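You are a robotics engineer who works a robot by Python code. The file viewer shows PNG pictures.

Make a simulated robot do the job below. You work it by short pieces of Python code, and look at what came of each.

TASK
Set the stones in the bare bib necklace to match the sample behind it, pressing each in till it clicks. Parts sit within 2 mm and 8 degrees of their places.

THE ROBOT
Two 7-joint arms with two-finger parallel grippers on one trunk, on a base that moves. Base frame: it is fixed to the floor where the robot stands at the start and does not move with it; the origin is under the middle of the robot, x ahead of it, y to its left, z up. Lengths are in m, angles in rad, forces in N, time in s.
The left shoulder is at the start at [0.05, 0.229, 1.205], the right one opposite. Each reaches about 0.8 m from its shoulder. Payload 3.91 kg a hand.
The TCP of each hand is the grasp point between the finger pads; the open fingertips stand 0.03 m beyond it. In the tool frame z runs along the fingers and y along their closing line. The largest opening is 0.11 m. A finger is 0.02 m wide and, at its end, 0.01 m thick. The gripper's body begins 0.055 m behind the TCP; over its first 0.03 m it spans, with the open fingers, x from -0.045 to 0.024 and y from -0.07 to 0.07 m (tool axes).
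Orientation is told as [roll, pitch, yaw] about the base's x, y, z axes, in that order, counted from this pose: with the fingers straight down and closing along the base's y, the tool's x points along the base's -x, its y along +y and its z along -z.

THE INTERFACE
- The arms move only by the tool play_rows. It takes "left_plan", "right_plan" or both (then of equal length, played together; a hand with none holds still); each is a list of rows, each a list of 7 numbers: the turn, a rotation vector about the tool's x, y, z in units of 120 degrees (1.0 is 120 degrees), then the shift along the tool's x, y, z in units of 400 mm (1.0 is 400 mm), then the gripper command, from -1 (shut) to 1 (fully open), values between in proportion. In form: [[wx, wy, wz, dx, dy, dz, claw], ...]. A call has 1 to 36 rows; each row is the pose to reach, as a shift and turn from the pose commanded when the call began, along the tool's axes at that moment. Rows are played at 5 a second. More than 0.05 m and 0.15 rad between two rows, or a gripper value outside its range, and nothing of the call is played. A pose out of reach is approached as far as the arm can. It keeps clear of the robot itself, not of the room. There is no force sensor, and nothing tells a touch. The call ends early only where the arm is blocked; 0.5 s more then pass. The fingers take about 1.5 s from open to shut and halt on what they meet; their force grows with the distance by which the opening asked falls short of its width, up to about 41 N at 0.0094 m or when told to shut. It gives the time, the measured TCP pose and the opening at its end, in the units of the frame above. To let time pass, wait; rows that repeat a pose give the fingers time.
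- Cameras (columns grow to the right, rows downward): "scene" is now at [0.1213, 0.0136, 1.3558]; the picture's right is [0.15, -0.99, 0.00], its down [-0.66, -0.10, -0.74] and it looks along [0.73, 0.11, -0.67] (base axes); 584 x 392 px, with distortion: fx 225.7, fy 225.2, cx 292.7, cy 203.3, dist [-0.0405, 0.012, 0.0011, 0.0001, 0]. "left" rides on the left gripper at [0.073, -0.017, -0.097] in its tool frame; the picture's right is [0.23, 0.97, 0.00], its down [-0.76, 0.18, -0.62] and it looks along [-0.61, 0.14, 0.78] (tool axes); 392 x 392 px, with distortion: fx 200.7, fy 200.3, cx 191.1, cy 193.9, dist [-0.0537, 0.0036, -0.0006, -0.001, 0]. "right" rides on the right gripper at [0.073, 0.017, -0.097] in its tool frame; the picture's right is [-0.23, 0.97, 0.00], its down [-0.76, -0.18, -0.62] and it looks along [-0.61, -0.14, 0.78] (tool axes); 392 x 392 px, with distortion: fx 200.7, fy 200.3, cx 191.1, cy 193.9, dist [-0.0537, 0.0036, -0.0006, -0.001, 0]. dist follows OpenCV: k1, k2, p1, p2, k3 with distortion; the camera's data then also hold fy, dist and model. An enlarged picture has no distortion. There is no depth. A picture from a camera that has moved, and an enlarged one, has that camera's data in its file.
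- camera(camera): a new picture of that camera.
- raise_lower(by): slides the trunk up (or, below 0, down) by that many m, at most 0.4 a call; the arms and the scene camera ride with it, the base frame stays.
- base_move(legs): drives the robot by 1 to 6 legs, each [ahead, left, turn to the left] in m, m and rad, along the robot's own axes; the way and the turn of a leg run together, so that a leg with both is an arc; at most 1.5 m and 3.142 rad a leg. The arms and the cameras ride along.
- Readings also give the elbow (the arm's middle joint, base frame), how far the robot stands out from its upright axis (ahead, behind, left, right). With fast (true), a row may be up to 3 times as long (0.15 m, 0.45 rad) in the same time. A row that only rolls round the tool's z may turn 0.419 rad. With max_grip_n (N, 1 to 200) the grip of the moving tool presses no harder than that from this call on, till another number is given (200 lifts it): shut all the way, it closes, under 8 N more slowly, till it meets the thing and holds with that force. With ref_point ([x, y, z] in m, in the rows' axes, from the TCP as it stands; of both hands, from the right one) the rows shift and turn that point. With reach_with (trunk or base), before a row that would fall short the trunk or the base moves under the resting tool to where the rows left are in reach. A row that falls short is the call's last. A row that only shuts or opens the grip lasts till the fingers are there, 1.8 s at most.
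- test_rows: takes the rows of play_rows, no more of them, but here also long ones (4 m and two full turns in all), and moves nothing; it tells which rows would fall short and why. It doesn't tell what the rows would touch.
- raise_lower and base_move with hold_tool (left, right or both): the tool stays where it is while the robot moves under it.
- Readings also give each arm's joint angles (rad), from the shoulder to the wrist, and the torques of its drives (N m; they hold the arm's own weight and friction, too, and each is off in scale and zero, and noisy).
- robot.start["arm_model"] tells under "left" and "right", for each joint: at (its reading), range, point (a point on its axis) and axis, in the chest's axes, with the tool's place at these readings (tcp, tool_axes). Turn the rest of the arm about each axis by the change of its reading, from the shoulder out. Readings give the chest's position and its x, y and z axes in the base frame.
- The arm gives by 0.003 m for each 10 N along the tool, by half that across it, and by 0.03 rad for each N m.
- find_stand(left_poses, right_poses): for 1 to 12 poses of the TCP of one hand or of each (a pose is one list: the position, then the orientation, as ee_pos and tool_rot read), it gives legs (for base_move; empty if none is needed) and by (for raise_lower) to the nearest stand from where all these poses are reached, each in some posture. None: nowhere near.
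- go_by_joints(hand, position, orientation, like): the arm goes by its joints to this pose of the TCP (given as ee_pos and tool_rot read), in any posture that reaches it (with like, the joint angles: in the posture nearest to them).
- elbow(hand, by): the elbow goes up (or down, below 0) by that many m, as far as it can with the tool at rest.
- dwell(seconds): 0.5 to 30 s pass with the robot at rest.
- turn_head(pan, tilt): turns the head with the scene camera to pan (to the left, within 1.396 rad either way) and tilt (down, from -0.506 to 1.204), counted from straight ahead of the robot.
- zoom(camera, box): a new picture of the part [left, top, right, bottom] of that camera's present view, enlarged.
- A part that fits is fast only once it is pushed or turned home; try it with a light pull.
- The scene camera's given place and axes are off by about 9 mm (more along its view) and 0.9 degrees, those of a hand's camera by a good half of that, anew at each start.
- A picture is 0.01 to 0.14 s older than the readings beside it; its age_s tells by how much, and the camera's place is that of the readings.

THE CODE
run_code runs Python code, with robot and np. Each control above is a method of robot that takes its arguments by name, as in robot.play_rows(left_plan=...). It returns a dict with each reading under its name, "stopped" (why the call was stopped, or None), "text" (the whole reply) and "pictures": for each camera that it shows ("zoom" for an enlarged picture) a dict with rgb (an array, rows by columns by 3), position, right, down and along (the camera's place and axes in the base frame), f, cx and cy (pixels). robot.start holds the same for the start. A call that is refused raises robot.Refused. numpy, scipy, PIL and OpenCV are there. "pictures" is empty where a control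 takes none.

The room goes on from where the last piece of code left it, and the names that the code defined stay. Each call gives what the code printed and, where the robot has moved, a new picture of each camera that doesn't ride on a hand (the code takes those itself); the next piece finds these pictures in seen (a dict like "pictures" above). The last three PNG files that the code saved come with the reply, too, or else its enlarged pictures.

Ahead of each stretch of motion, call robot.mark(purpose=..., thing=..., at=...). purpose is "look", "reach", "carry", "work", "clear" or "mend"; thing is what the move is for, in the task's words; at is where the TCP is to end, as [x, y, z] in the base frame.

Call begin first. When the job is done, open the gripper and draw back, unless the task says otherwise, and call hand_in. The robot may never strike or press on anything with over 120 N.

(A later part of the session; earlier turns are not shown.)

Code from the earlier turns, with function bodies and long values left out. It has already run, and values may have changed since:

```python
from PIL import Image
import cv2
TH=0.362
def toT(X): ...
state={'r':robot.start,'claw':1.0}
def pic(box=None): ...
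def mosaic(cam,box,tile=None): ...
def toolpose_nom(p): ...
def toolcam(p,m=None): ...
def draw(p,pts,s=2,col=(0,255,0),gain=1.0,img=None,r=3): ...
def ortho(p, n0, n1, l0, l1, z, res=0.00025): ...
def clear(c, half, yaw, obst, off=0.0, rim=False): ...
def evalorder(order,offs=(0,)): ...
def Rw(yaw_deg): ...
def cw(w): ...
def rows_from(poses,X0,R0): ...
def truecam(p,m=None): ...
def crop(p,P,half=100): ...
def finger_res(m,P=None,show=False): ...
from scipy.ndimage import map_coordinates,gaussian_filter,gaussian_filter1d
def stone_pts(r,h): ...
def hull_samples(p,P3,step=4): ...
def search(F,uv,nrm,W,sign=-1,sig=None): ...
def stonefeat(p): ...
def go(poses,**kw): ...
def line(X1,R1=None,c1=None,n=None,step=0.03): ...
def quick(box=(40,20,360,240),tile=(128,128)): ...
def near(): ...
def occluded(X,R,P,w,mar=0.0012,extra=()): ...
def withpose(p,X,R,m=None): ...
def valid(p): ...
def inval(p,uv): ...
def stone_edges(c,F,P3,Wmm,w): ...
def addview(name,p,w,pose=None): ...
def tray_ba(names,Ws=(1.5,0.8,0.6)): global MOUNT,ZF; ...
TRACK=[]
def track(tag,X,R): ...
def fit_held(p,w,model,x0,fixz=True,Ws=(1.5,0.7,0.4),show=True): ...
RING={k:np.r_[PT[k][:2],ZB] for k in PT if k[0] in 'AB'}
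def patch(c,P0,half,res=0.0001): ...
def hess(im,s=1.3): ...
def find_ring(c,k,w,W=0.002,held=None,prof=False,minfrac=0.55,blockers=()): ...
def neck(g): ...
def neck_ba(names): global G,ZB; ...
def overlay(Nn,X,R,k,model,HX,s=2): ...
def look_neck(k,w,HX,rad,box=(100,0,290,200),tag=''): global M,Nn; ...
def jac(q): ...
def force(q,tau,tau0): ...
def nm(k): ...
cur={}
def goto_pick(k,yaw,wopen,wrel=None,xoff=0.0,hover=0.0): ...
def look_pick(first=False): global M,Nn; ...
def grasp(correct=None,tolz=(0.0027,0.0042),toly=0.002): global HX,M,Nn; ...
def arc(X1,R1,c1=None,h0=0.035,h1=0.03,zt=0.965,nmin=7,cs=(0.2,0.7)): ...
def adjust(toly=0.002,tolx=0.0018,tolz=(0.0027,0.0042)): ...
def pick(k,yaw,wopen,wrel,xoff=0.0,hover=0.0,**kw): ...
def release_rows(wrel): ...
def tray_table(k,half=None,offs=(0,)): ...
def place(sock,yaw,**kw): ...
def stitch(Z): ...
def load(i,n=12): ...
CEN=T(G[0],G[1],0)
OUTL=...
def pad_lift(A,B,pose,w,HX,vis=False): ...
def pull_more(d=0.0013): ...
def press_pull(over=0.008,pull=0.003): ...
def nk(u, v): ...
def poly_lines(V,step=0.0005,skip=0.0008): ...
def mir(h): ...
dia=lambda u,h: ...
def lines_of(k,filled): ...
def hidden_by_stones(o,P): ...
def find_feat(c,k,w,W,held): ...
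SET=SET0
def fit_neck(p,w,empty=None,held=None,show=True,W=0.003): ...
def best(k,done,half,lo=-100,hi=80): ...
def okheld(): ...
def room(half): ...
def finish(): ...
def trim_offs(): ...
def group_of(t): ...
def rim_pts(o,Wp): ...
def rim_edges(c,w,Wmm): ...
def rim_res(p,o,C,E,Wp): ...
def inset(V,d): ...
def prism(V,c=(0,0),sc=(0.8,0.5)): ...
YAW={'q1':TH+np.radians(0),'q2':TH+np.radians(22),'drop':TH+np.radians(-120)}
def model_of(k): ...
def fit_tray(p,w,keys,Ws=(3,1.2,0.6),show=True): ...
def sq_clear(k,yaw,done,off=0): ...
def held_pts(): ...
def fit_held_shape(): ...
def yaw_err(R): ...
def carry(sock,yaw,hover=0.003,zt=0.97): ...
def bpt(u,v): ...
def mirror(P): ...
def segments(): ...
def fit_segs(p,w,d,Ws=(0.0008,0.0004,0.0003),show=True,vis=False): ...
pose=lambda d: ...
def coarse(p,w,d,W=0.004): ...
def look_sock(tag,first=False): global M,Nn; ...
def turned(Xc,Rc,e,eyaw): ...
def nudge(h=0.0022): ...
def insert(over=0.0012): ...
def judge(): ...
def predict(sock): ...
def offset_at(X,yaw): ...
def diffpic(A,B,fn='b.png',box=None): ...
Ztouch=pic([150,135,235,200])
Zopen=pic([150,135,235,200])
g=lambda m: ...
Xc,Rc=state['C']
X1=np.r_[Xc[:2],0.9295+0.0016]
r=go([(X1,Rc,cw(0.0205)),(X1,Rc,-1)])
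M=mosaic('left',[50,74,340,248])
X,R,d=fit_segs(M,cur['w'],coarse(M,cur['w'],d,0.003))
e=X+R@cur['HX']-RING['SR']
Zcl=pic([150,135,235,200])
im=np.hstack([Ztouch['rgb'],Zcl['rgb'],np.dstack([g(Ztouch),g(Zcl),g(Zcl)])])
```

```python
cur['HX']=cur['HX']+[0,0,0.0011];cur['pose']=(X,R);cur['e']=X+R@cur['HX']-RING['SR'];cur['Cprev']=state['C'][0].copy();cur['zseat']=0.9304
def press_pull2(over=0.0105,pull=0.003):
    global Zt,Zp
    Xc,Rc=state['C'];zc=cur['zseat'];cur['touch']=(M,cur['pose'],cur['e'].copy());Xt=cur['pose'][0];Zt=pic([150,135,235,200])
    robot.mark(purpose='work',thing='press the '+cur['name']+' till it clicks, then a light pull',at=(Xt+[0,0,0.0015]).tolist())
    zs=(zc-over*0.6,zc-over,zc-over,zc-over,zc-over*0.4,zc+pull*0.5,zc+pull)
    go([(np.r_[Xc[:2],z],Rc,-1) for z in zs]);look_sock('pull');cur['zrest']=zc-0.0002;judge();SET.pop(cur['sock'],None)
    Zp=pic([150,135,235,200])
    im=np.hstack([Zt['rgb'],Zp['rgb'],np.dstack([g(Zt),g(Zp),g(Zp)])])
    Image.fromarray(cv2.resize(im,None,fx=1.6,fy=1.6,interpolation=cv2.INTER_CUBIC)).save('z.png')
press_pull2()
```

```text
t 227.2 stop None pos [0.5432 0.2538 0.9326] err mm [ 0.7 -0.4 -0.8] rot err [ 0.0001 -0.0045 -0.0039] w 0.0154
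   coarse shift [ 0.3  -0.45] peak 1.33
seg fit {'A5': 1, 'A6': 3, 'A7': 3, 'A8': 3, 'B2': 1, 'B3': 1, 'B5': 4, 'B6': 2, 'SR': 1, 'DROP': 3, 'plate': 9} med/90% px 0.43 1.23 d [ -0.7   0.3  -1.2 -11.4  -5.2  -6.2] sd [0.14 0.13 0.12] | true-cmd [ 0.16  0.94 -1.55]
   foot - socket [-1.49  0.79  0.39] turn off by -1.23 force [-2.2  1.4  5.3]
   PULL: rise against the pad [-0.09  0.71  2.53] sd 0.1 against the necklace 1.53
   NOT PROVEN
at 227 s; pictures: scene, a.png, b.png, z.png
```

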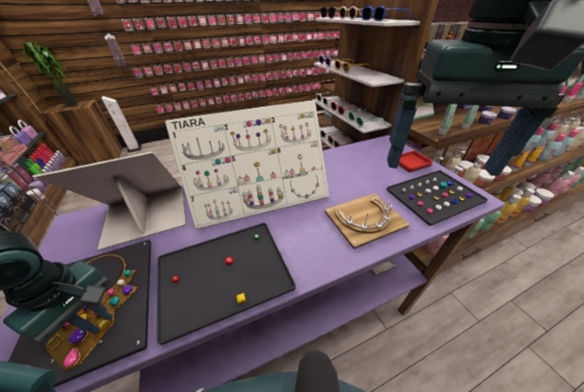

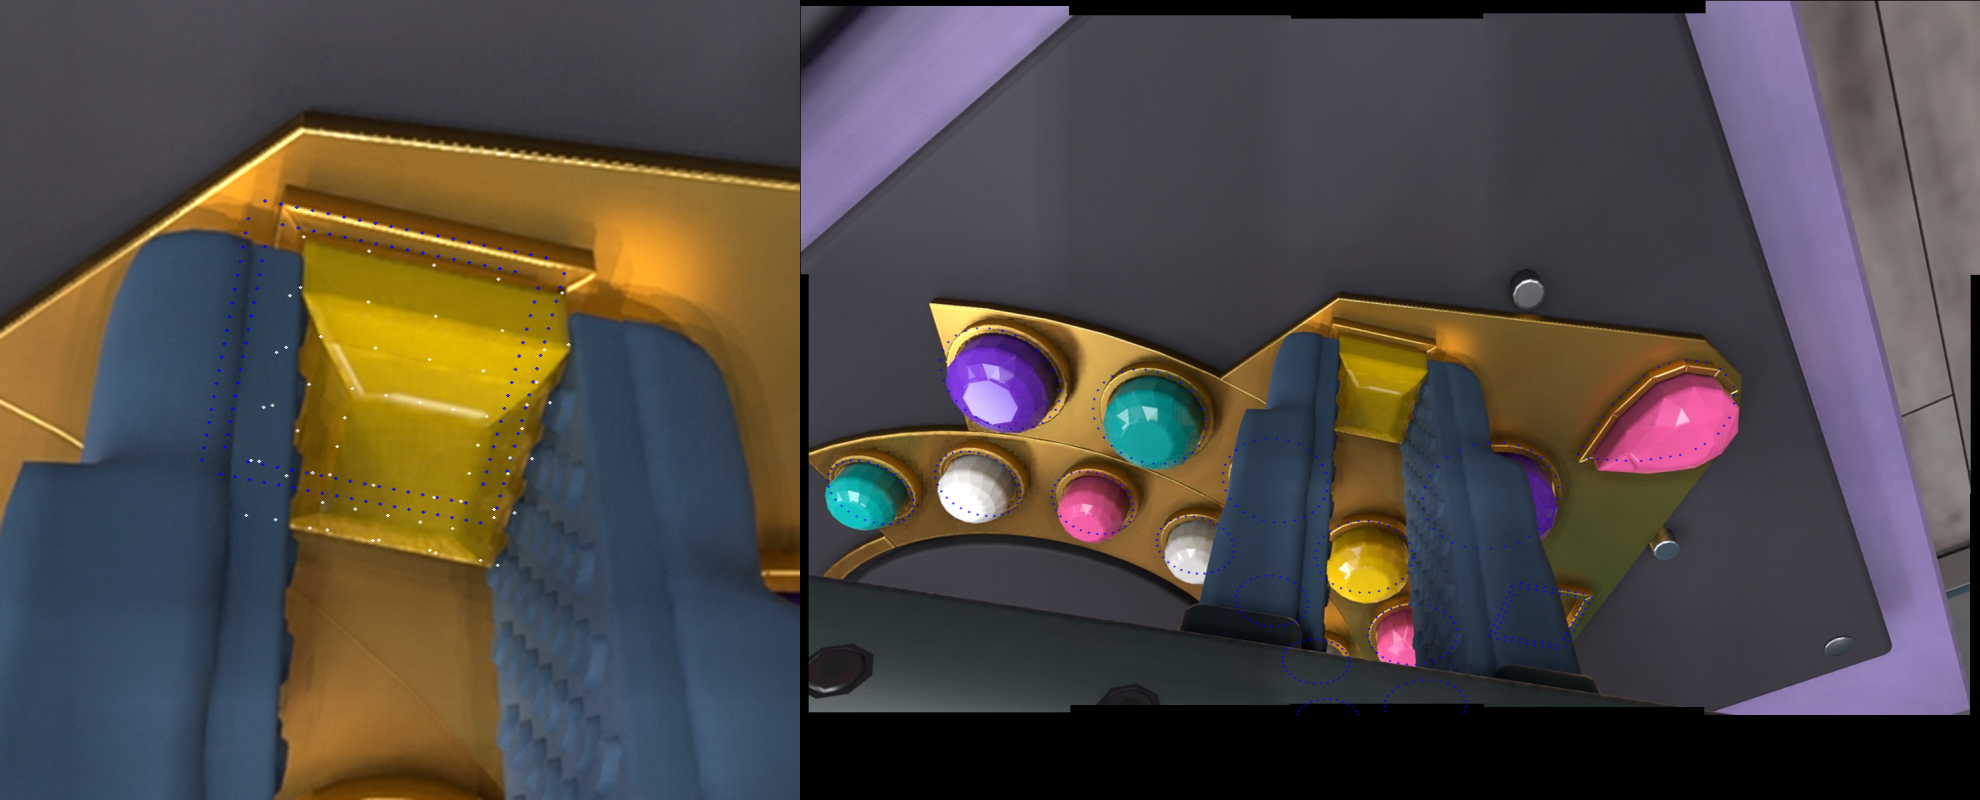

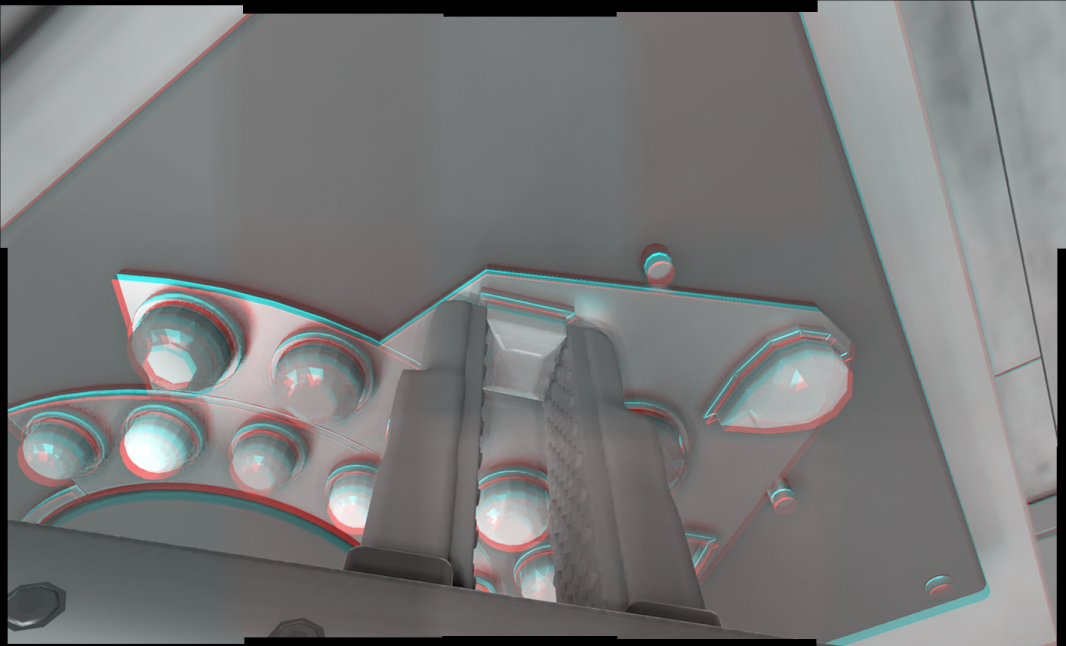

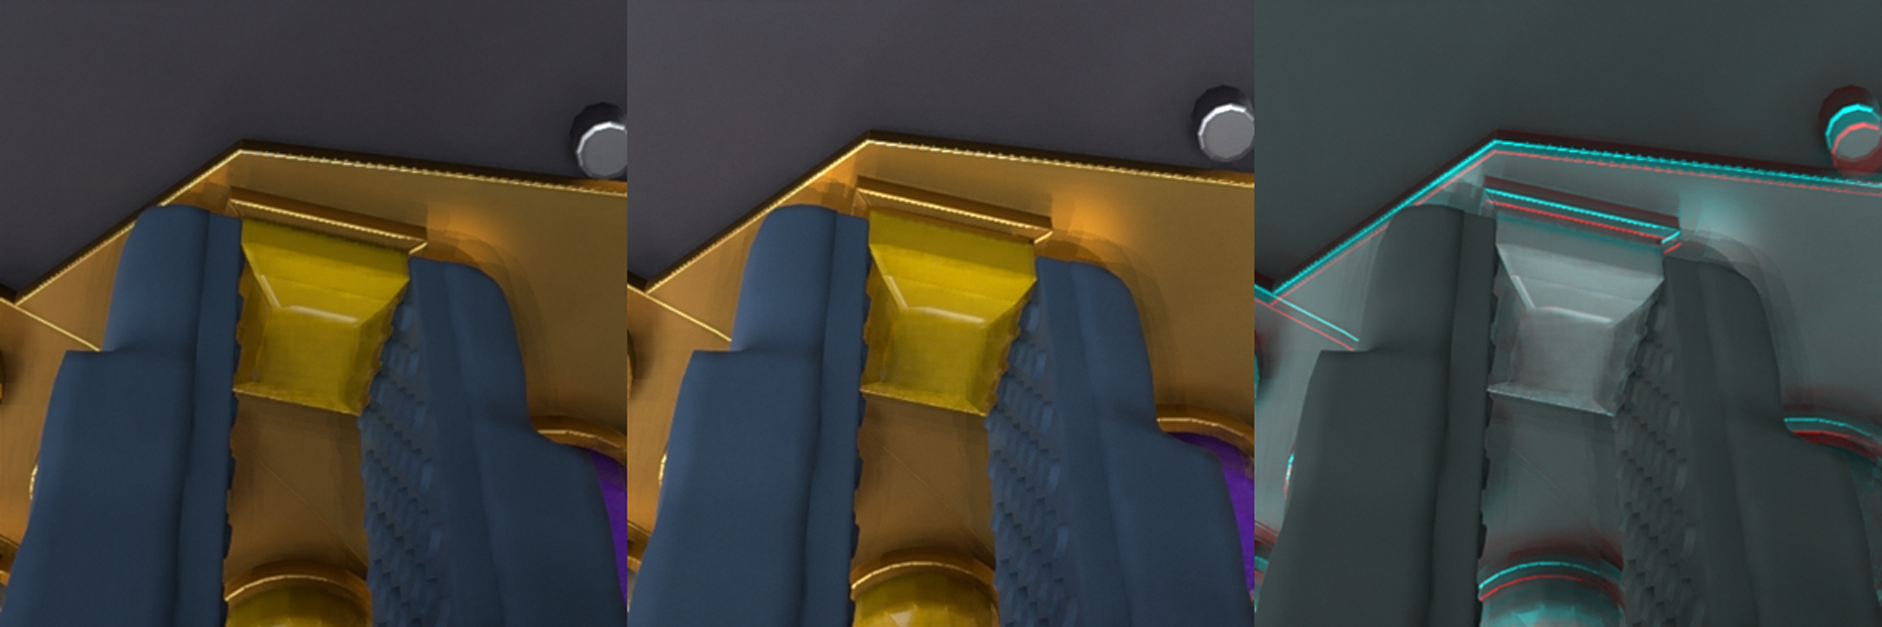

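```python
M=mosaic('left',[50,74,340,248]);nom=toolpose_nom(M)
d=np.array([0.8,-0.6,-0.5,2,7,10])*1e-3
X,R,d=fit_segs(M,cur['w'],coarse(M,cur['w'],d,0.003))
e=X+R@cur['HX']-RING['SR'];print(e*1000,np.degrees(yaw_err(R)), (X-state['C'][0])*1000)
cur['e']=e;cur['pose']=(X,R);cur['eyaw']=yaw_err(R);cur['Cprev']=state['C'][0].copy();state['dlast']=d.copy()
Xc,Rc=state['C']
robot.mark(purpose='mend',thing='lift the freed yellow square clear of its socket',at=(X+[0,0,0.001]).tolist())
go([(Xc+[0,0,z],Rc,-1) for z in (0.012,0.026,0.03,0.02,0.007,0.0012)])
look_sock('low')
```

```text
coarse shift [-0.3  0.6] peak 1.62
seg fit {'A5': 2, 'A6': 4, 'A7': 5, 'A8': 5, 'B3': 1, 'B5': 5, 'B6': 5, 'BIG': 1, 'SR': 1, 'DROP': 3, 'plate': 3} med/90% px 0.26 1.59 d [ 0.9 -1.2 -0.8  0.9  1.3 12.3] sd [0.1 0.1 0.1] | true-cmd [ 1.84 -0.56 -1.15]
[-0.0163 -0.2865  0.792 ] -0.17517084175266323 [ 1.8426 -0.558  -1.1461]
t 228.8 stop None pos [0.5441 0.2528 0.9349] err mm [ 1.6 -1.4  0.3] rot err [-0.0017 -0.0036 -0.0039] w 0.0154
   coarse shift [ 0.   -0.45] peak 1.65
seg fit {'A5': 2, 'A6': 4, 'A7': 4, 'A8': 5, 'B2': 1, 'B3': 1, 'B5': 5, 'B6': 4, 'BIG': 1, 'SR': 1, 'DROP': 3, 'plate': 5} med/90% px 0.33 1.0 d [ 1.1 -0.2 -0.6  1.9  3.4 14.5] sd [0.13 0.09 0.11] | true-cmd [ 2.11 -0.97 -0.96]
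   foot - socket [ 0.16 -0.77  2.18] turn off by -0.06 force [-0.2 -0.3  2.5]
at 229 s; pictures: scene, a.png
```

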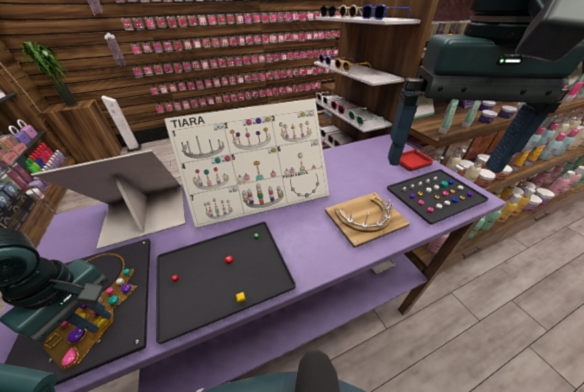

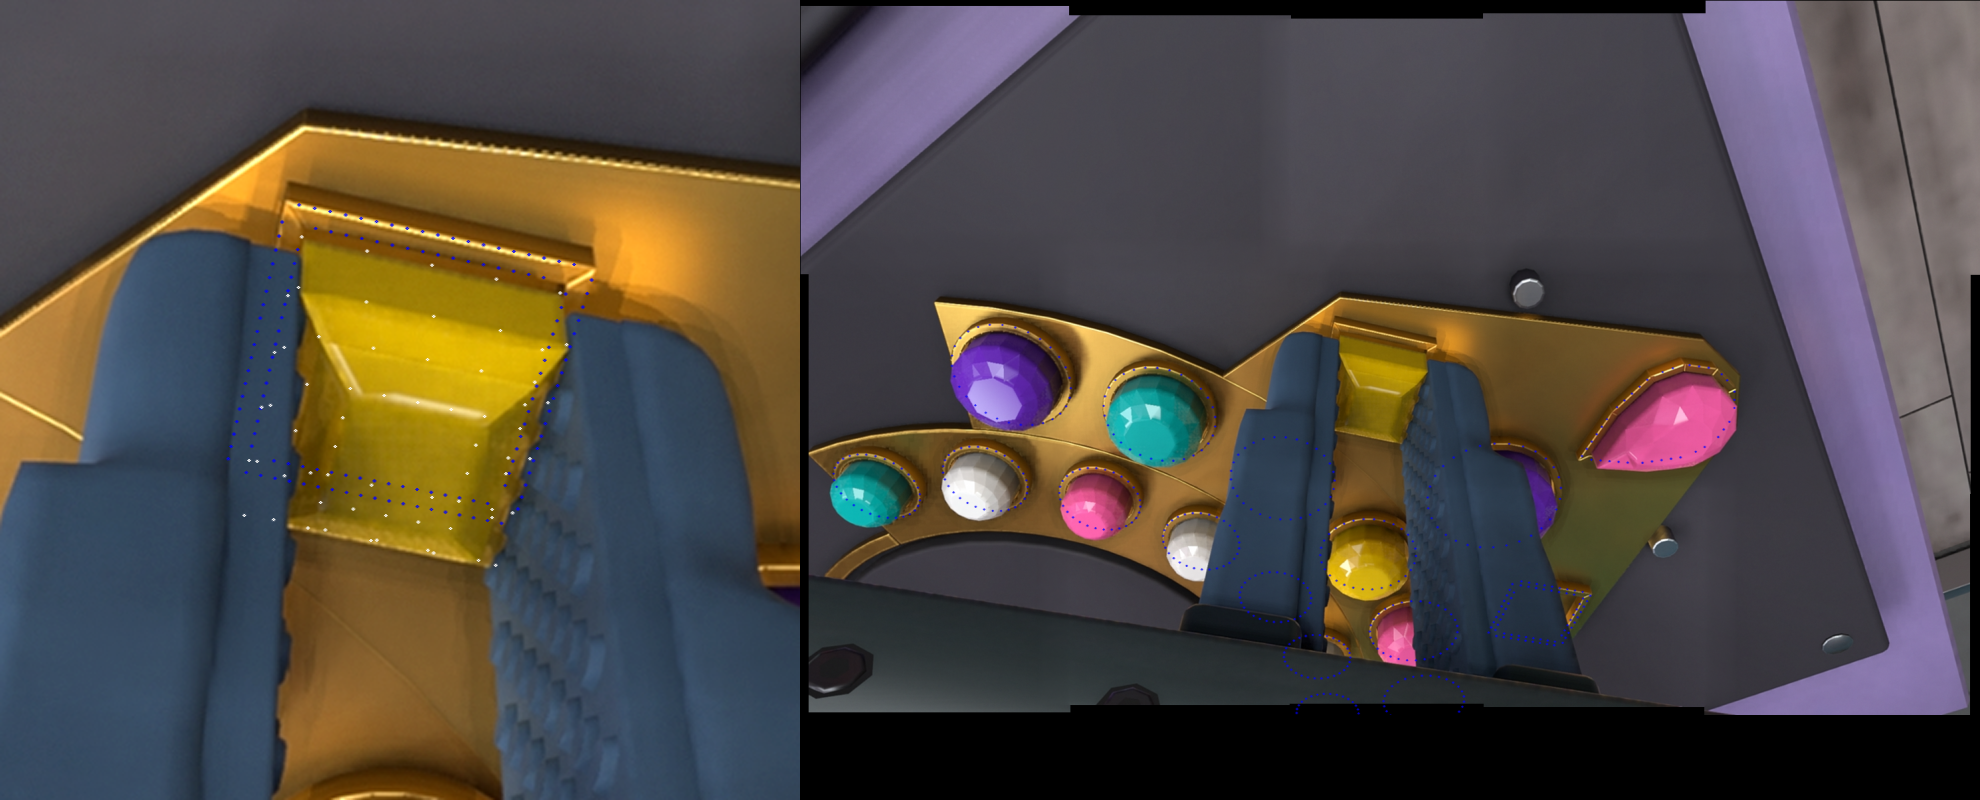

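```python
PATCH={'stone':(825,545,930,660),'bezel':(795,478,970,520),'corner':(765,440,870,478),'pin':(1065,405,1140,485),'pin2':(1295,800,1345,865),'drop':(1200,550,1410,720),'B6':(200,480,410,650),'A8':(25,680,175,800),'screw':(1540,960,1610,1010)}
def shifts(A,B,patch=PATCH,rng=22):
    out={}
    fa,fb=[gaussian_filter(np.log(m['rgb'].astype(np.float32).mean(2)+8),1.0)-gaussian_filter(np.log(m['rgb'].astype(np.float32).mean(2)+8),5.0) for m in(A,B)]
    for k,(x0,y0,x1,y1) in patch.items():
        cc=cv2.matchTemplate(fb[y0-rng:y1+rng,x0-rng:x1+rng],fa[y0:y1,x0:x1],cv2.TM_CCOEFF_NORMED);j,i=np.unravel_index(cc.argmax(),cc.shape)
        sub=lambda a,b,c:0.5*(a-c)/(a-2*b+c)
        dx=i-rng+(sub(*cc[j,i-1:i+2]) if 0<i<2*rng else 0);dy=j-rng+(sub(*cc[j-1:j+2,i]) if 0<j<2*rng else 0);out[k]=(round(float(dx),1),round(float(dy),1))
    return out
insert(over=0.0005);Mt=M;print(M['rgb'].shape,cur['zseat'])
Xc,Rc=state['C'];zc=cur['zseat']
robot.mark(purpose='work',thing='press the '+cur['name']+' till it clicks',at=cur['pose'][0].tolist())
cur['touch']=(M,cur['pose'],cur['e'].copy())
if np.linalg.norm(cur['e'][:2])<0.0006 and cur['e'][2]<-0.0007:
    r=go([(np.r_[Xc[:2],z],Rc,-1) for z in (zc-0.005,zc-0.008,zc-0.008,zc-0.004,zc)])
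    M=mosaic('left',[50,74,340,248]);print(shifts(Mt,M),force(r['left_joint angles'],r['left_joint torques'],cur['tau0']).round(1))
```

```text
t 229.9 stop None pos [0.5435 0.2545 0.9304] err mm [ 1.2 -0.4  0.3] rot err [-0.0003 -0.0054 -0.0039] w 0.0154
   coarse shift [0.15 0.9 ] peak 1.55
seg fit {'A5': 2, 'A6': 5, 'A7': 5, 'A8': 4, 'B5': 5, 'B6': 5, 'BIG': 1, 'SR': 1, 'DROP': 4, 'plate': 5} med/90% px 0.44 1.09 d [ 1.2 -1.4 -1.1 14.9  3.6 20.9] sd [0.1  0.09 0.13] | true-cmd [ 2.22 -1.5  -0.56]
   foot - socket [ 0.16 -0.03 -1.97] turn off by 0.27 force [-0.7  1.3  0.3]
(1077, 1776, 3) 0.9305602656538574
t 231.1 stop None pos [0.5433 0.2544 0.9304] err mm [ 1.  -0.5 -0.2] rot err [-0.0003 -0.0054 -0.0059] w 0.0154
{'stone': (0.0, -0.0), 'bezel': (0.1, -0.0), 'corner': (0.0, -0.0), 'pin': (-1.2, 1.0), 'pin2': (-0.5, 0.9), 'drop': (-0.3, 0.8), 'B6': (-0.0, -0.9), 'A8': (-0.2, -1.3), 'screw': (-0.1, 0.9)} [-0.7  0.6 -2.3]
at 231 s; pictures: scene, a.png
```

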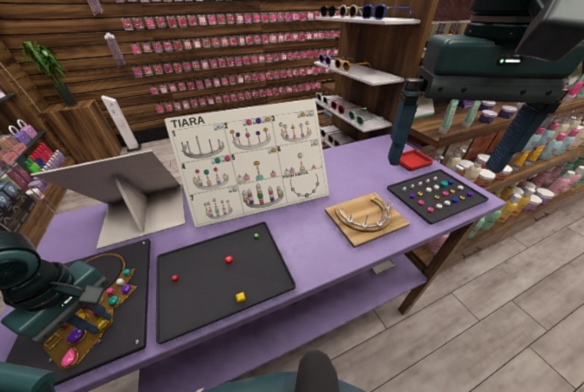

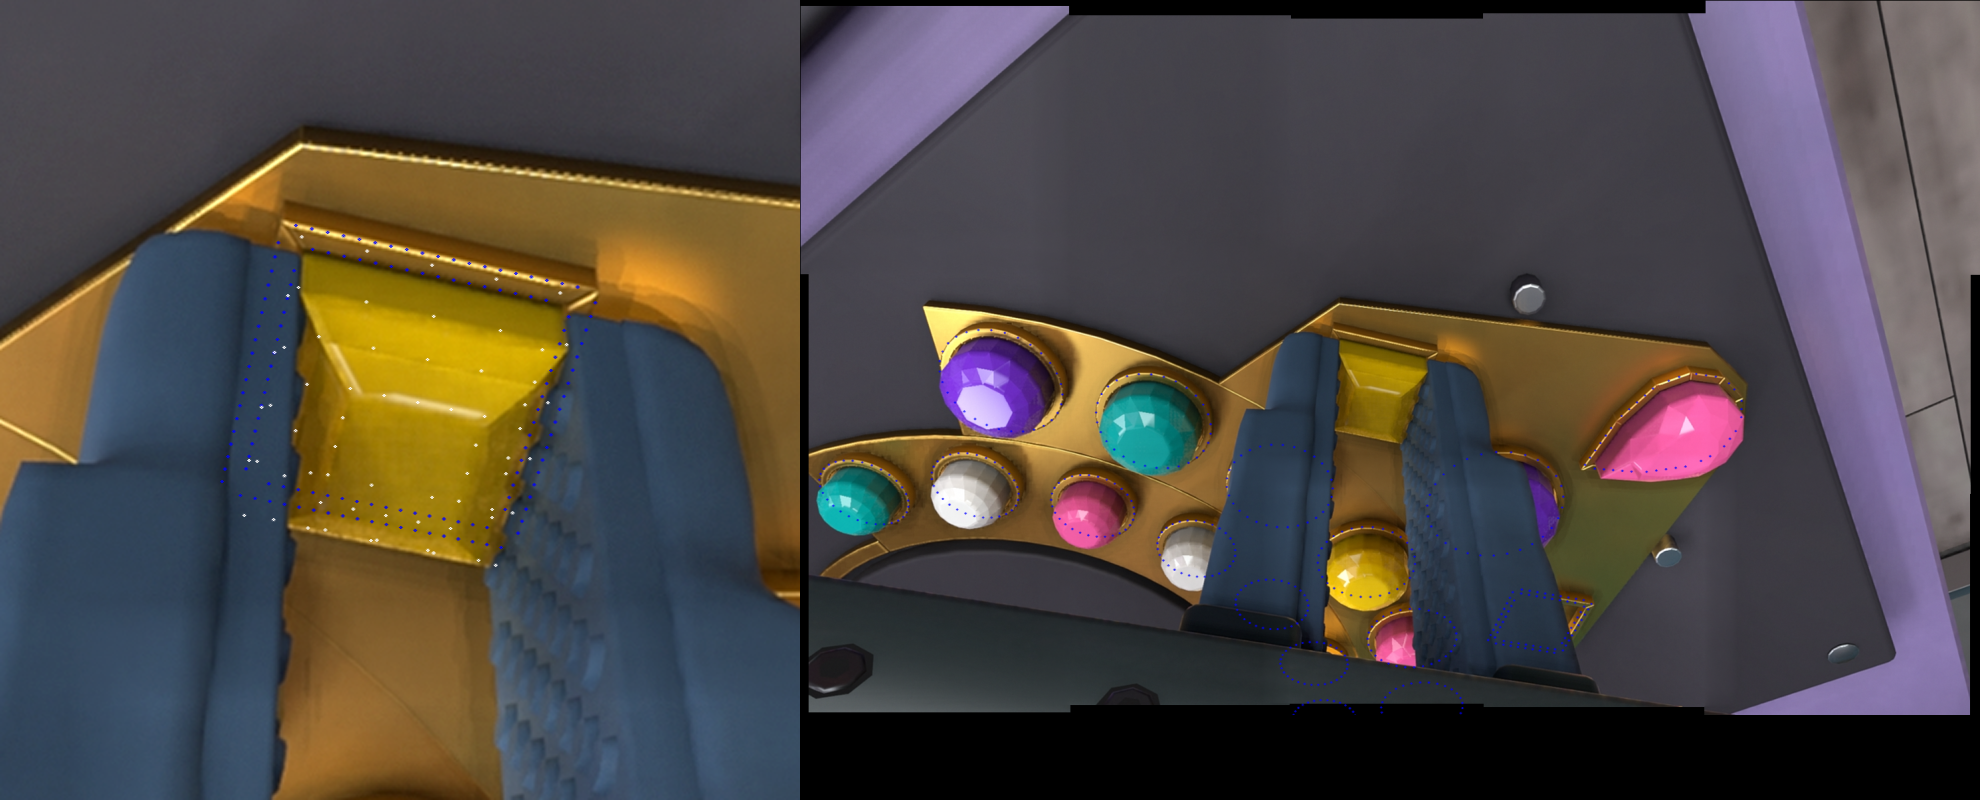

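```python
M0=M
robot.mark(purpose='work',thing='light pull on the '+cur['name'],at=(cur['pose'][0]+[0,0,0.0005]).tolist())
def small(m,s=0.6): return dict({k:m[k] for k in('position','right','down','along')},f=m['f']*s,cx=(m['cx']+.5)*s-.5,cy=(m['cy']+.5)*s-.5,rgb=cv2.resize(m['rgb'],None,fx=s,fy=s,interpolation=cv2.INTER_AREA))
def step_up(dz):
    global M
    r=go(line(state['C'][0]+[0,0,dz],n=1));M=mosaic('left',[50,74,340,248]);s=shifts(M0,M)
    mv,d_,sd=pad_lift(small(M0),small(M),cur['touch'][1],cur['w'],cur['HX'])
    print(s,'\n   rise',(mv*1000).round(2),'force',force(r['left_joint angles'],r['left_joint torques'],cur['tau0']).round(1));return s,mv
for i in range(4):
    s,mv=step_up(0.0007 if i==0 else 0.0005)
    if mv[2]>0.00025 or abs(s['bezel'][1])>1.0: break
diffpic(M0,M)
```

```text
t 231.5 stop None pos [0.5433 0.2543 0.9308] err mm [ 1.  -0.6 -0.5] rot err [ 0.0001 -0.0045 -0.0059] w 0.0154
{'stone': (-0.0, -0.0), 'bezel': (-0.1, 0.0), 'corner': (0.1, 0.1), 'pin': (-1.0, -0.7), 'pin2': (-1.3, -1.4), 'drop': (-0.4, -0.2), 'B6': (-0.5, -0.1), 'A8': (-1.2, 0.1), 'screw': (-1.5, -2.1)} 
   rise [-0.1  -0.08  0.37] force [-1.   1.2  3.7]
at 231 s; pictures: scene, b.png
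```

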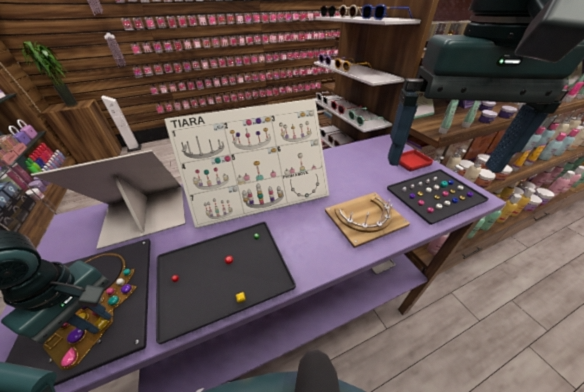

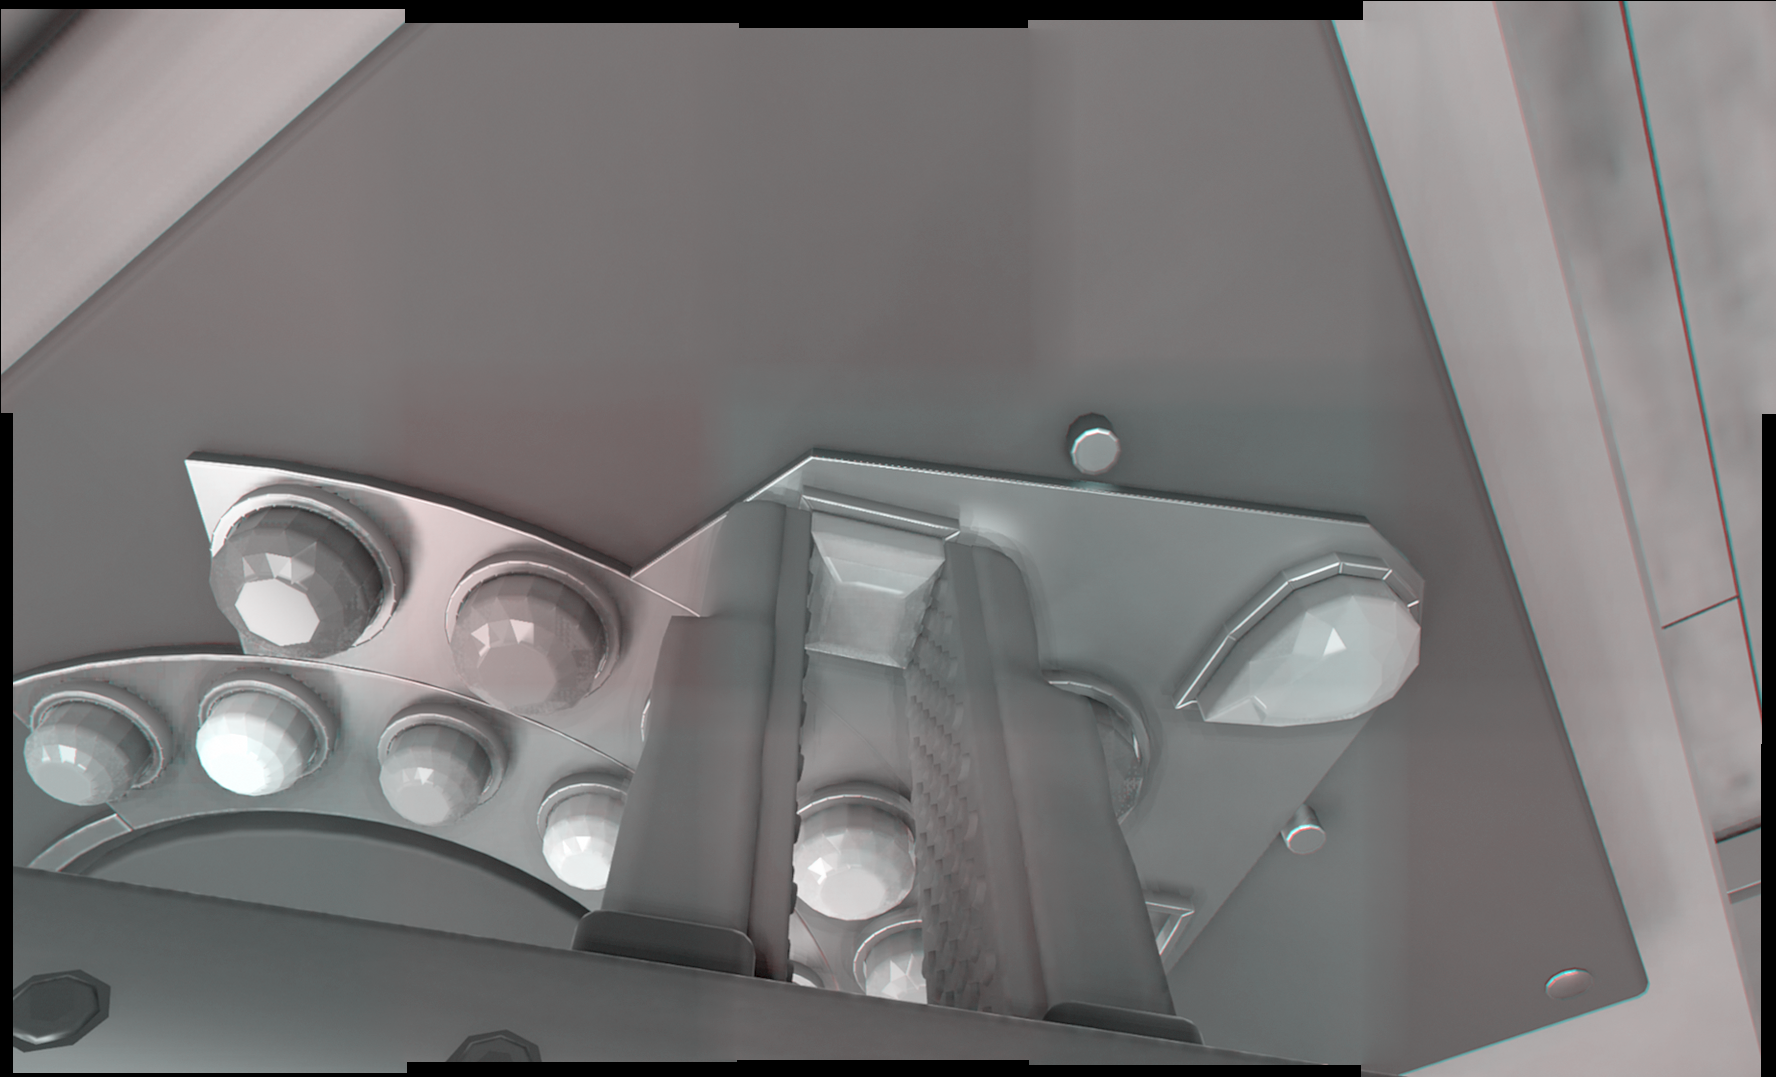

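```python
Zn=pic([150,135,235,200])
PZ={'stone':(160,160,245,255),'bezelL':(140,112,200,135),'bezelR':(215,128,275,158),'corner':(125,85,185,108),'pin':(352,60,380,115)}
for nm_,A,B in(('regrip->now',Zt,Zn),('touch3->open',Ztouch,Zopen),('touch3->regrip',Ztouch,Zt)):
    print(nm_,shifts(A,B,{k:v for k,v in PZ.items()},rng=9))
print(Zn['f'],M['f'])
im=np.hstack([Zt['rgb'],Zn['rgb'],np.dstack([g(Zt),g(Zn),g(Zn)])])
Image.fromarray(cv2.resize(im,None,fx=1.6,fy=1.6,interpolation=cv2.INTER_CUBIC)).save('z.png')
Image.fromarray(cv2.resize(Zopen['rgb'][100:280,115:295],None,fx=6,fy=6,interpolation=cv2.INTER_CUBIC)).save('y.png')
```

```text
regrip->now {'stone': (-0.1, 0.2), 'bezelL': (0.7, 0.0), 'bezelR': (1.2, 0.6), 'corner': (0.4, -0.1), 'pin': (-5.1, -4.9)}
touch3->open {'stone': (2.6, 0.9), 'bezelL': (2.2, 0.9), 'bezelR': (2.1, 0.7), 'corner': (1.7, 0.8), 'pin': (0.3, 0.8)}
touch3->regrip {'stone': (-0.7, -2.8), 'bezelL': (0.6, -2.0), 'bezelR': (0.3, -2.4), 'corner': (-0.0, -2.1), 'pin': (-0.8, -2.0)}
919.5 1169.7
at 231 s; pictures: z.png, y.png
```

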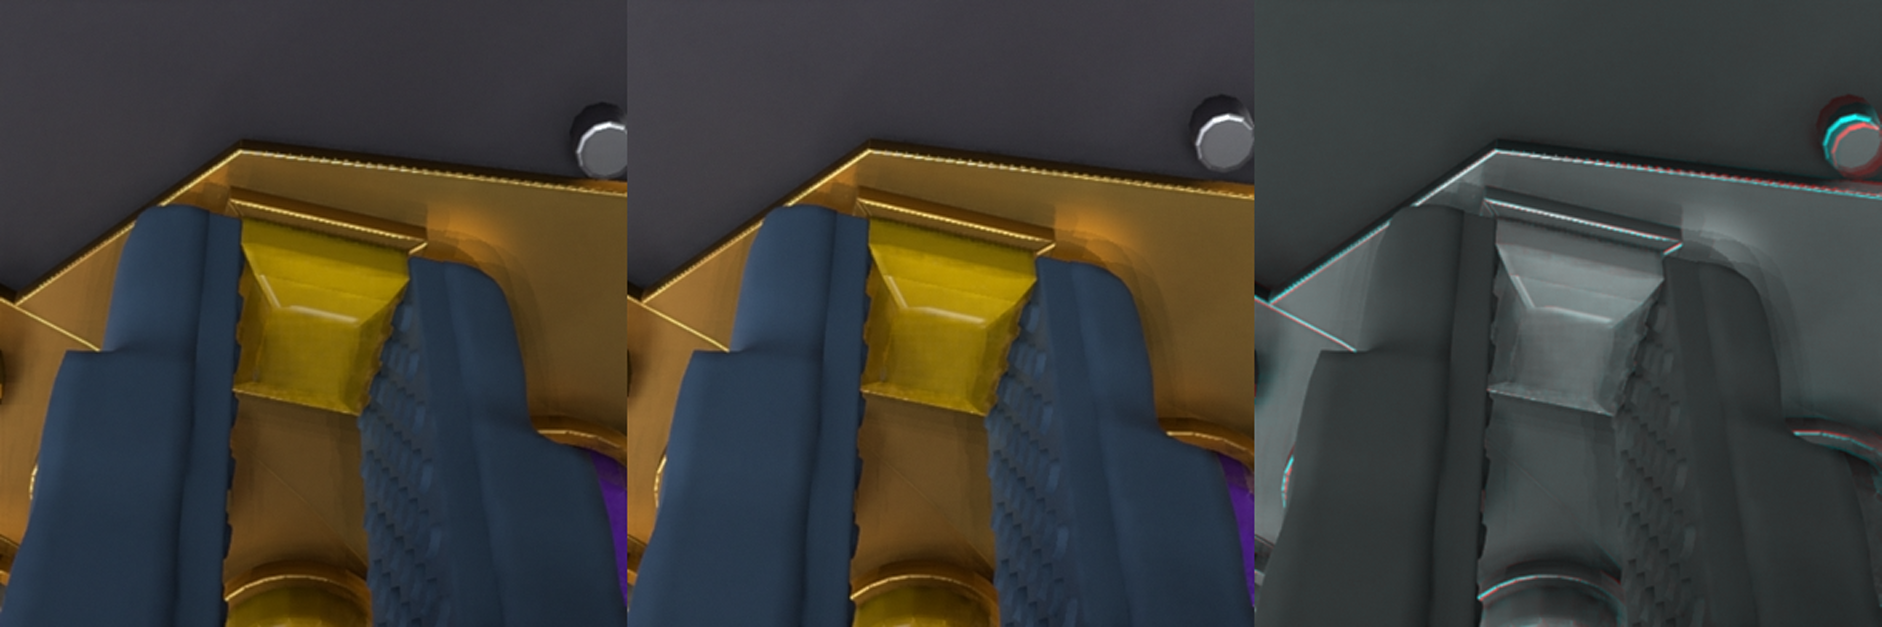

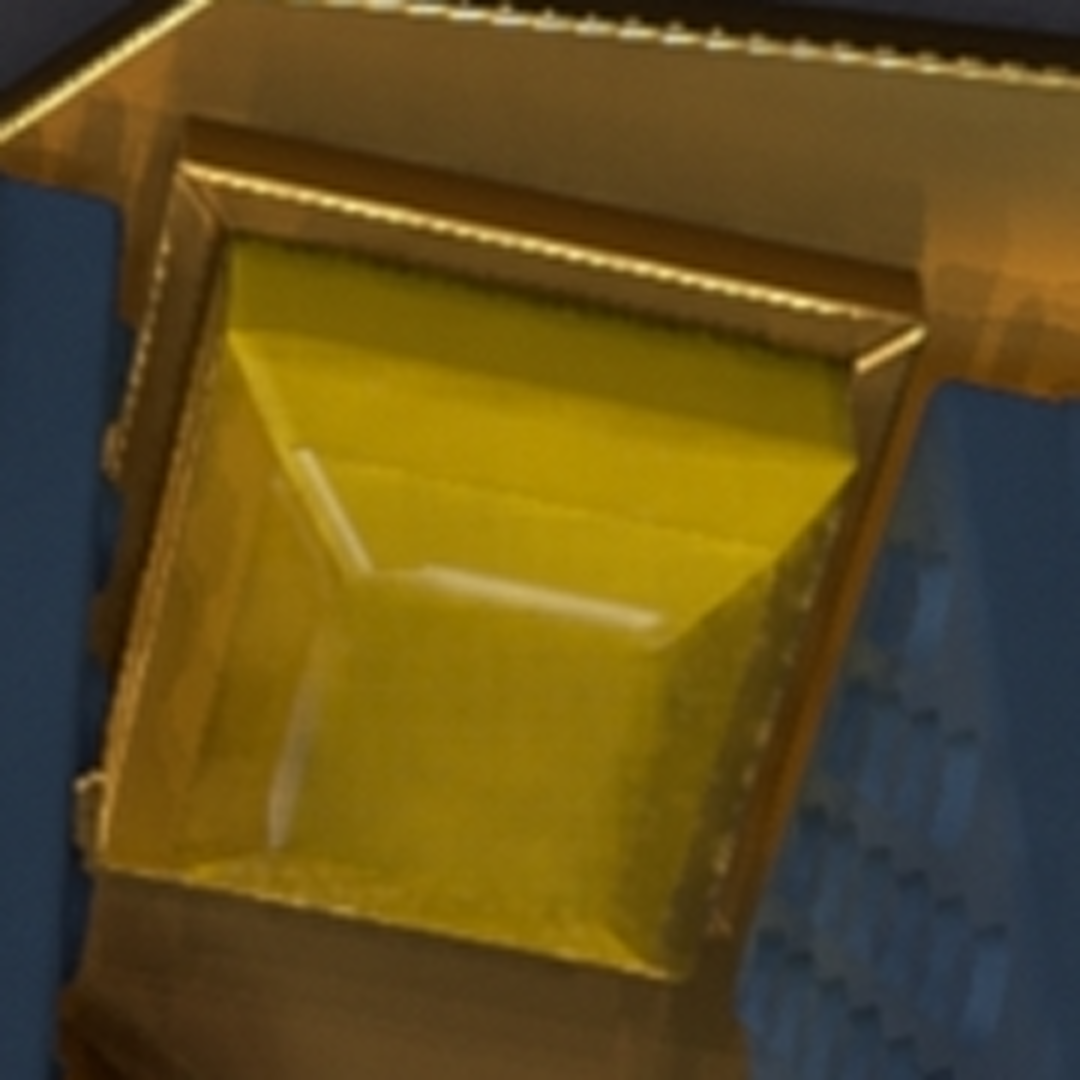

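```python
Xc,Rc=state['C'];D=-0.0009*(Rc[:,0]+Rc[:,1]);M1=M
robot.mark(purpose='work',thing='light sideways pull on the '+cur['name'],at=(cur['pose'][0]+D+[0,0,0.0004]).tolist())
r=go(line(Xc+D,n=1));M=mosaic('left',[50,74,340,248]);print(shifts(M0,M))
mv,d_,sd=pad_lift(small(M0),small(M),cur['touch'][1],cur['w'],cur['HX'])
print('rise',(mv*1000).round(2),(d_[3:]*1000).round(2),'force',force(r['left_joint angles'],r['left_joint torques'],cur['tau0']).round(1))
diffpic(M0,M)
```

```text
t 232.1 stop None pos [0.5443 0.2557 0.9313] err mm [0.8 0.3 0. ] rot err [-0.0017 -0.0036 -0.0039] w 0.0154
{'stone': (0.0, -0.0), 'bezel': (-0.5, -0.1), 'corner': (-0.0, 0.3), 'pin': (6.1, -7.3), 'pin2': (3.6, -5.9), 'drop': (0.3, -2.0), 'B6': (0.2, 2.7), 'A8': (1.2, 3.6), 'screw': (1.5, -5.3)}
rise [0.73 0.62 0.49] [-0.83  2.96  2.16] force [ 3.  -0.1 -2.4]
at 232 s; pictures: scene, b.png
```

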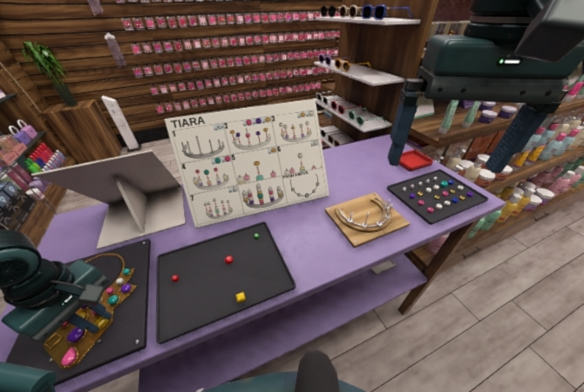

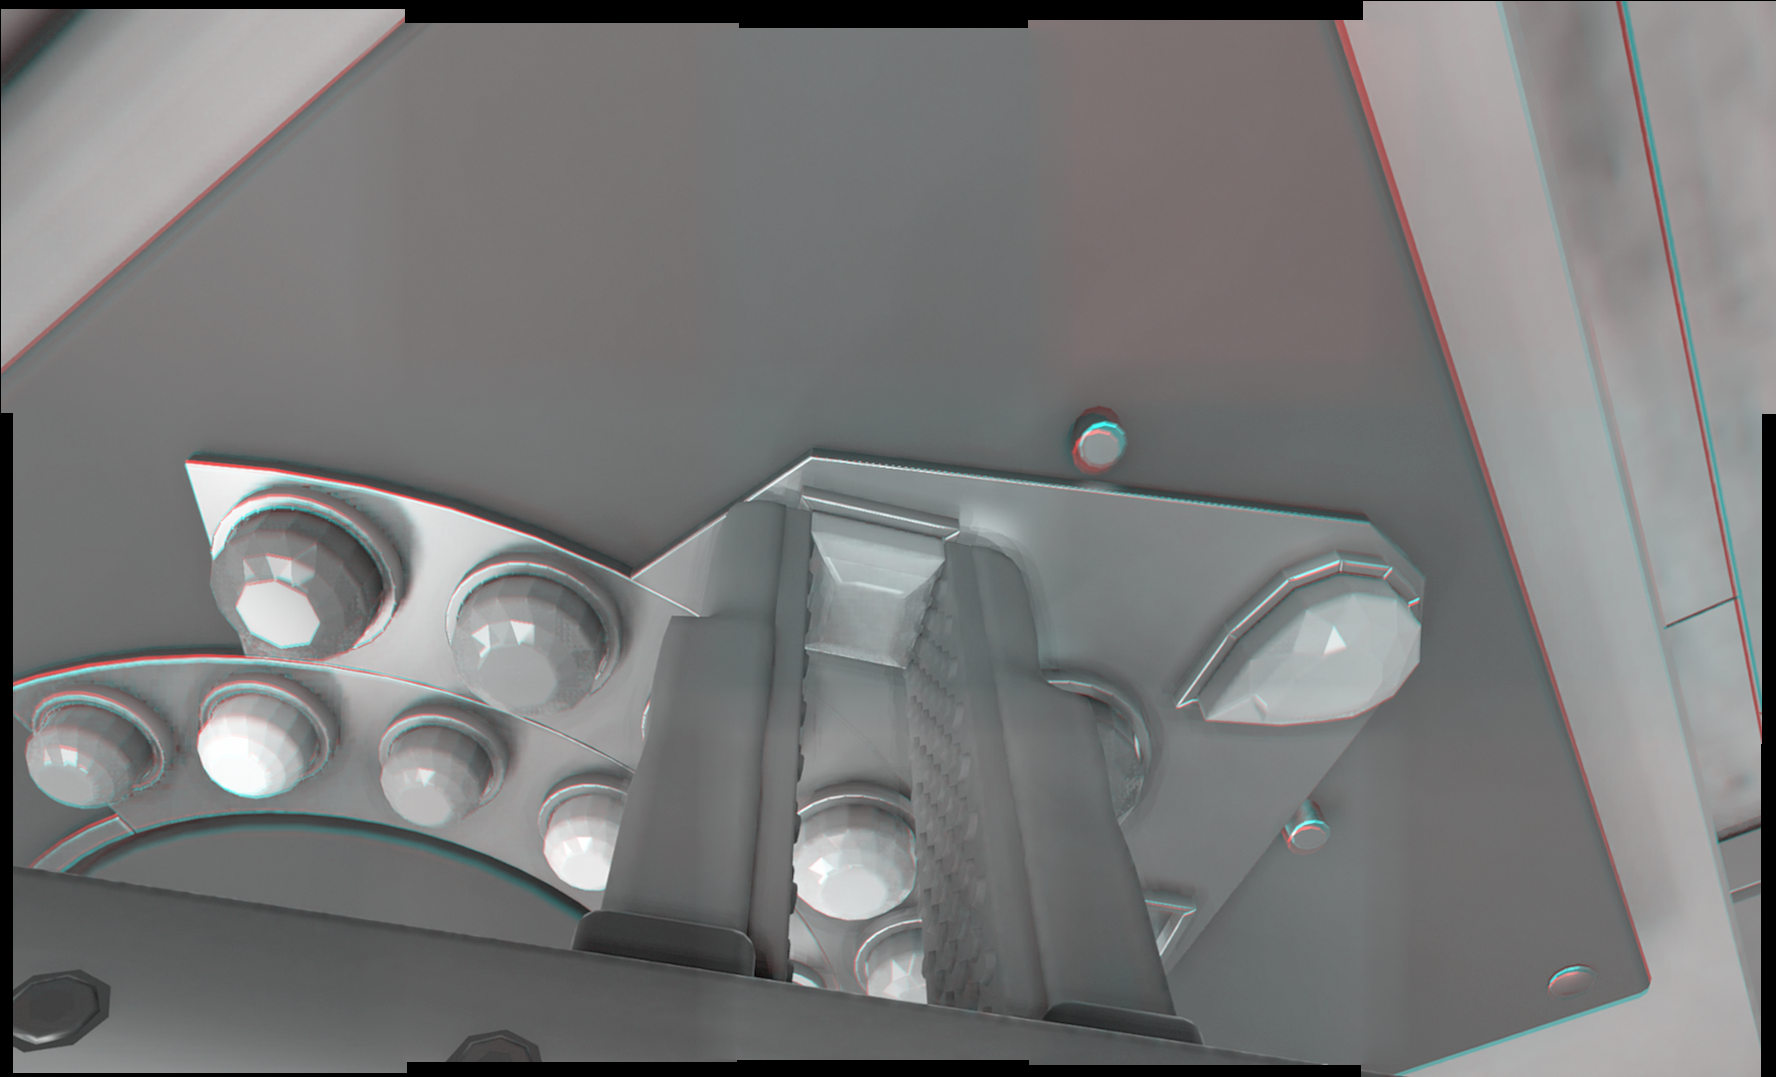

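```python
from scipy.spatial import ConvexHull
out=np.array(OUTL)[:,:2];cen=toT(CEN)[:2]
print(out.shape,cen)
img=np.zeros((1400,1400),np.uint8);cv2.fillPoly(img,[np.round(np.c_[(out[:,1]+0.05),(out[:,0]-0.5)]*4000).astype(np.int32)],1)
cv2.circle(img,(int((cen[1]+0.05)*4000),int((cen[0]-0.5)*4000)),int(0.0605*4000),0,-1)
cv2.circle(img,(int((cen[1]+0.05)*4000),int((cen[0]-0.5)*4000)),int(0.0625*4000),1,16)
ii,jj=np.nonzero(img);pts=np.c_[ii/4000+0.5,jj/4000-0.05];com0=pts.mean(0);area=len(pts)/16e6;print('area',area,'com',com0)
hull=pts[ConvexHull(pts).vertices]
order=['A0','A1','A2','A3','A8','A7','A6','A5','A4','B6','B5','B4','B3','B2','B1','B0','DROP','BIG','SR']
ms={k:(0.004 if k[0]=='A' else 0.007 if k not in('BIG','DROP') else 0.012) for k in order}
from scipy.optimize import minimize
def load(k,R,rise,kx,ky,m0=0.15):
    ks=order[:order.index(k)+1];m=m0+sum(ms[j] for j in ks);com=(m0*com0+sum(ms[j]*toT(RING[j])[:2] for j in ks))/m;p=toT(RING[k])[:2];W=9.81*m
    ex,ey=toT(R[:,0])[:2],toT(R[:,1])[:2];A=np.c_[(hull-p)@ex,(hull-p)@ey];c=np.array([(com-p)@ex,(com-p)@ey])
    s=minimize(lambda x:W*(c@x)*1e-3*1e3+0.5*(ky*x[0]**2+kx*x[1]**2)*1e-3,[0,0],constraints={'type':'ineq','fun':lambda x:rise*1e3+A@x},method='SLSQP')
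    return W,c,np.array([kx*s.x[1],ky*s.x[0]])*1e-3
for k in order:
    tt=[t for t in TRACK if t['tag']=='touch'+k][0];tp=[t for t in TRACK if t['tag'] in('pull'+k,'pull2'+k)];tp=tp[0] if k=='SR' else tp[-1]
    rise=max(0.0008,tp['m'][0][2]-tt['m'][0][2]);W,c,Mo=load(k,tp['R'],rise,12,12 if k=='SR' else 0.3)
    print(k.ljust(5),'rise',round(rise*1e3,1),'W',round(W,2),'lever x,y',(c*1000).round(0),'moment',Mo.round(3),np.linalg.norm(Mo).round(3))
```

```text
(12, 2) [0.7298 0.0838]
area 0.0209403125 com [0.6382 0.0836]
A0    rise 1.8 W 1.51 lever x,y [ 85. -49.] moment [ 0.051 -0.003] 0.051
A1    rise 2.1 W 1.55 lever x,y [ 67. -31.] moment [ 0.05  -0.004] 0.05
A2    rise 1.6 W 1.59 lever x,y [48. -9.] moment [ 0.016 -0.004] 0.016
A3    rise 1.6 W 1.63 lever x,y [22.  8.] moment [-0.024 -0.004] 0.024
A8    rise 4.3 W 1.67 lever x,y [81. 57.] moment [-0.067 -0.007] 0.068
A7    rise 0.8 W 1.71 lever x,y [70. 27.] moment [-0.018 -0.002] 0.018
A6    rise 1.4 W 1.75 lever x,y [50.  9.] moment [-0.012 -0.003] 0.012
A5    rise 1.3 W 1.79 lever x,y [26. -3.] moment [ 0.021 -0.004] 0.022
A4    rise 1.0 W 1.82 lever x,y [-0. -6.] moment [0.012 0.   ] 0.012
B6    rise 1.9 W 1.89 lever x,y [-25.  72.] moment [-0.096  0.002] 0.096
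B5    rise 3.6 W 1.96 lever x,y [16. 48.] moment [-0.09  -0.008] 0.091
B4    rise 0.9 W 2.03 lever x,y [-3. 28.] moment [-0.052  0.001] 0.052
B3    rise 0.8 W 2.1 lever x,y [-19.   9.] moment [0.    0.002] 0.002
B2    rise 1.1 W 2.17 lever x,y [-36.  -7.] moment [0.017 0.002] 0.017
B1    rise 2.3 W 2.24 lever x,y [-55. -18.] moment [0.035 0.004] 0.035
B0    rise 1.9 W 2.31 lever x,y [ 29. -74.] moment [ 0.106 -0.003] 0.106
DROP  rise 1.4 W 2.42 lever x,y [-88.   0.] moment [-0.001  0.002] 0.002
BIG   rise 0.9 W 2.54 lever x,y [-46.  -1.] moment [0.001 0.001] 0.002
SR    rise 3.2 W 2.61 lever x,y [-54.   1.] moment [-0.002  0.141] 0.141
at 232 s; pictures: none, as the robot has not moved
```

```python
SET['SR']='q2'
nom=toolpose_nom(M);d=state['dlast'].copy();d[2]-=0.0003
X,R,d=fit_segs(M,cur['w'],coarse(M,cur['w'],d,0.003));cur['pose']=(X,R);print((X+R@cur['HX']-RING['SR'])*1000)
cur['zrest']=cur['zseat']-0.0002
state['dlast'][5]=0.016
predict('SL')
goto_pick('q1', float(np.degrees(YAW['q1']-TH)), 0.025, wrel=0.021, xoff=0.0)
```

```text
coarse shift [-0.75  1.35] peak 1.84
seg fit {'A5': 2, 'A6': 5, 'A7': 3, 'A8': 3, 'B5': 5, 'B6': 5, 'BIG': 1, 'SR': 1, 'DROP': 4, 'plate': 10} med/90% px 0.37 1.09 d [ 1.7 -2.2 -1.3  6.9  4.3 13.2] sd [0.11 0.1  0.1 ] | true-cmd [ 0.97 -1.71 -1.15]
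[-0.0175 -0.1623 -1.3552]
expected offset [-0.2264 -2.1629 -0.7   ]
t 233.0 stop None pos [0.546  0.255  0.9314] err mm [ 2.5 -0.4  1. ] rot err [-0.0017 -0.0036 -0.0029] w 0.0212
t 235.9 stop None pos [ 0.5901 -0.0125  0.918 ] err mm [2.8 1.1 1.6] rot err [-0.0051 -0.0007 -0.002 ] w 0.0255
tray fit: stones 1 walls [(0, 0.1), (1, -0.1)] med 0.12 d [-0.7 -1.3 -0.4  1.5  0.5  0.1] sd [0.1  0.08 0.07] | true-cmd [1.64 0.09 1.07] [-1.4 -0.5 -0.8]
   foot in tool frame [ 0.38  0.51 33.96]
at 236 s; pictures: scene, a.png
```

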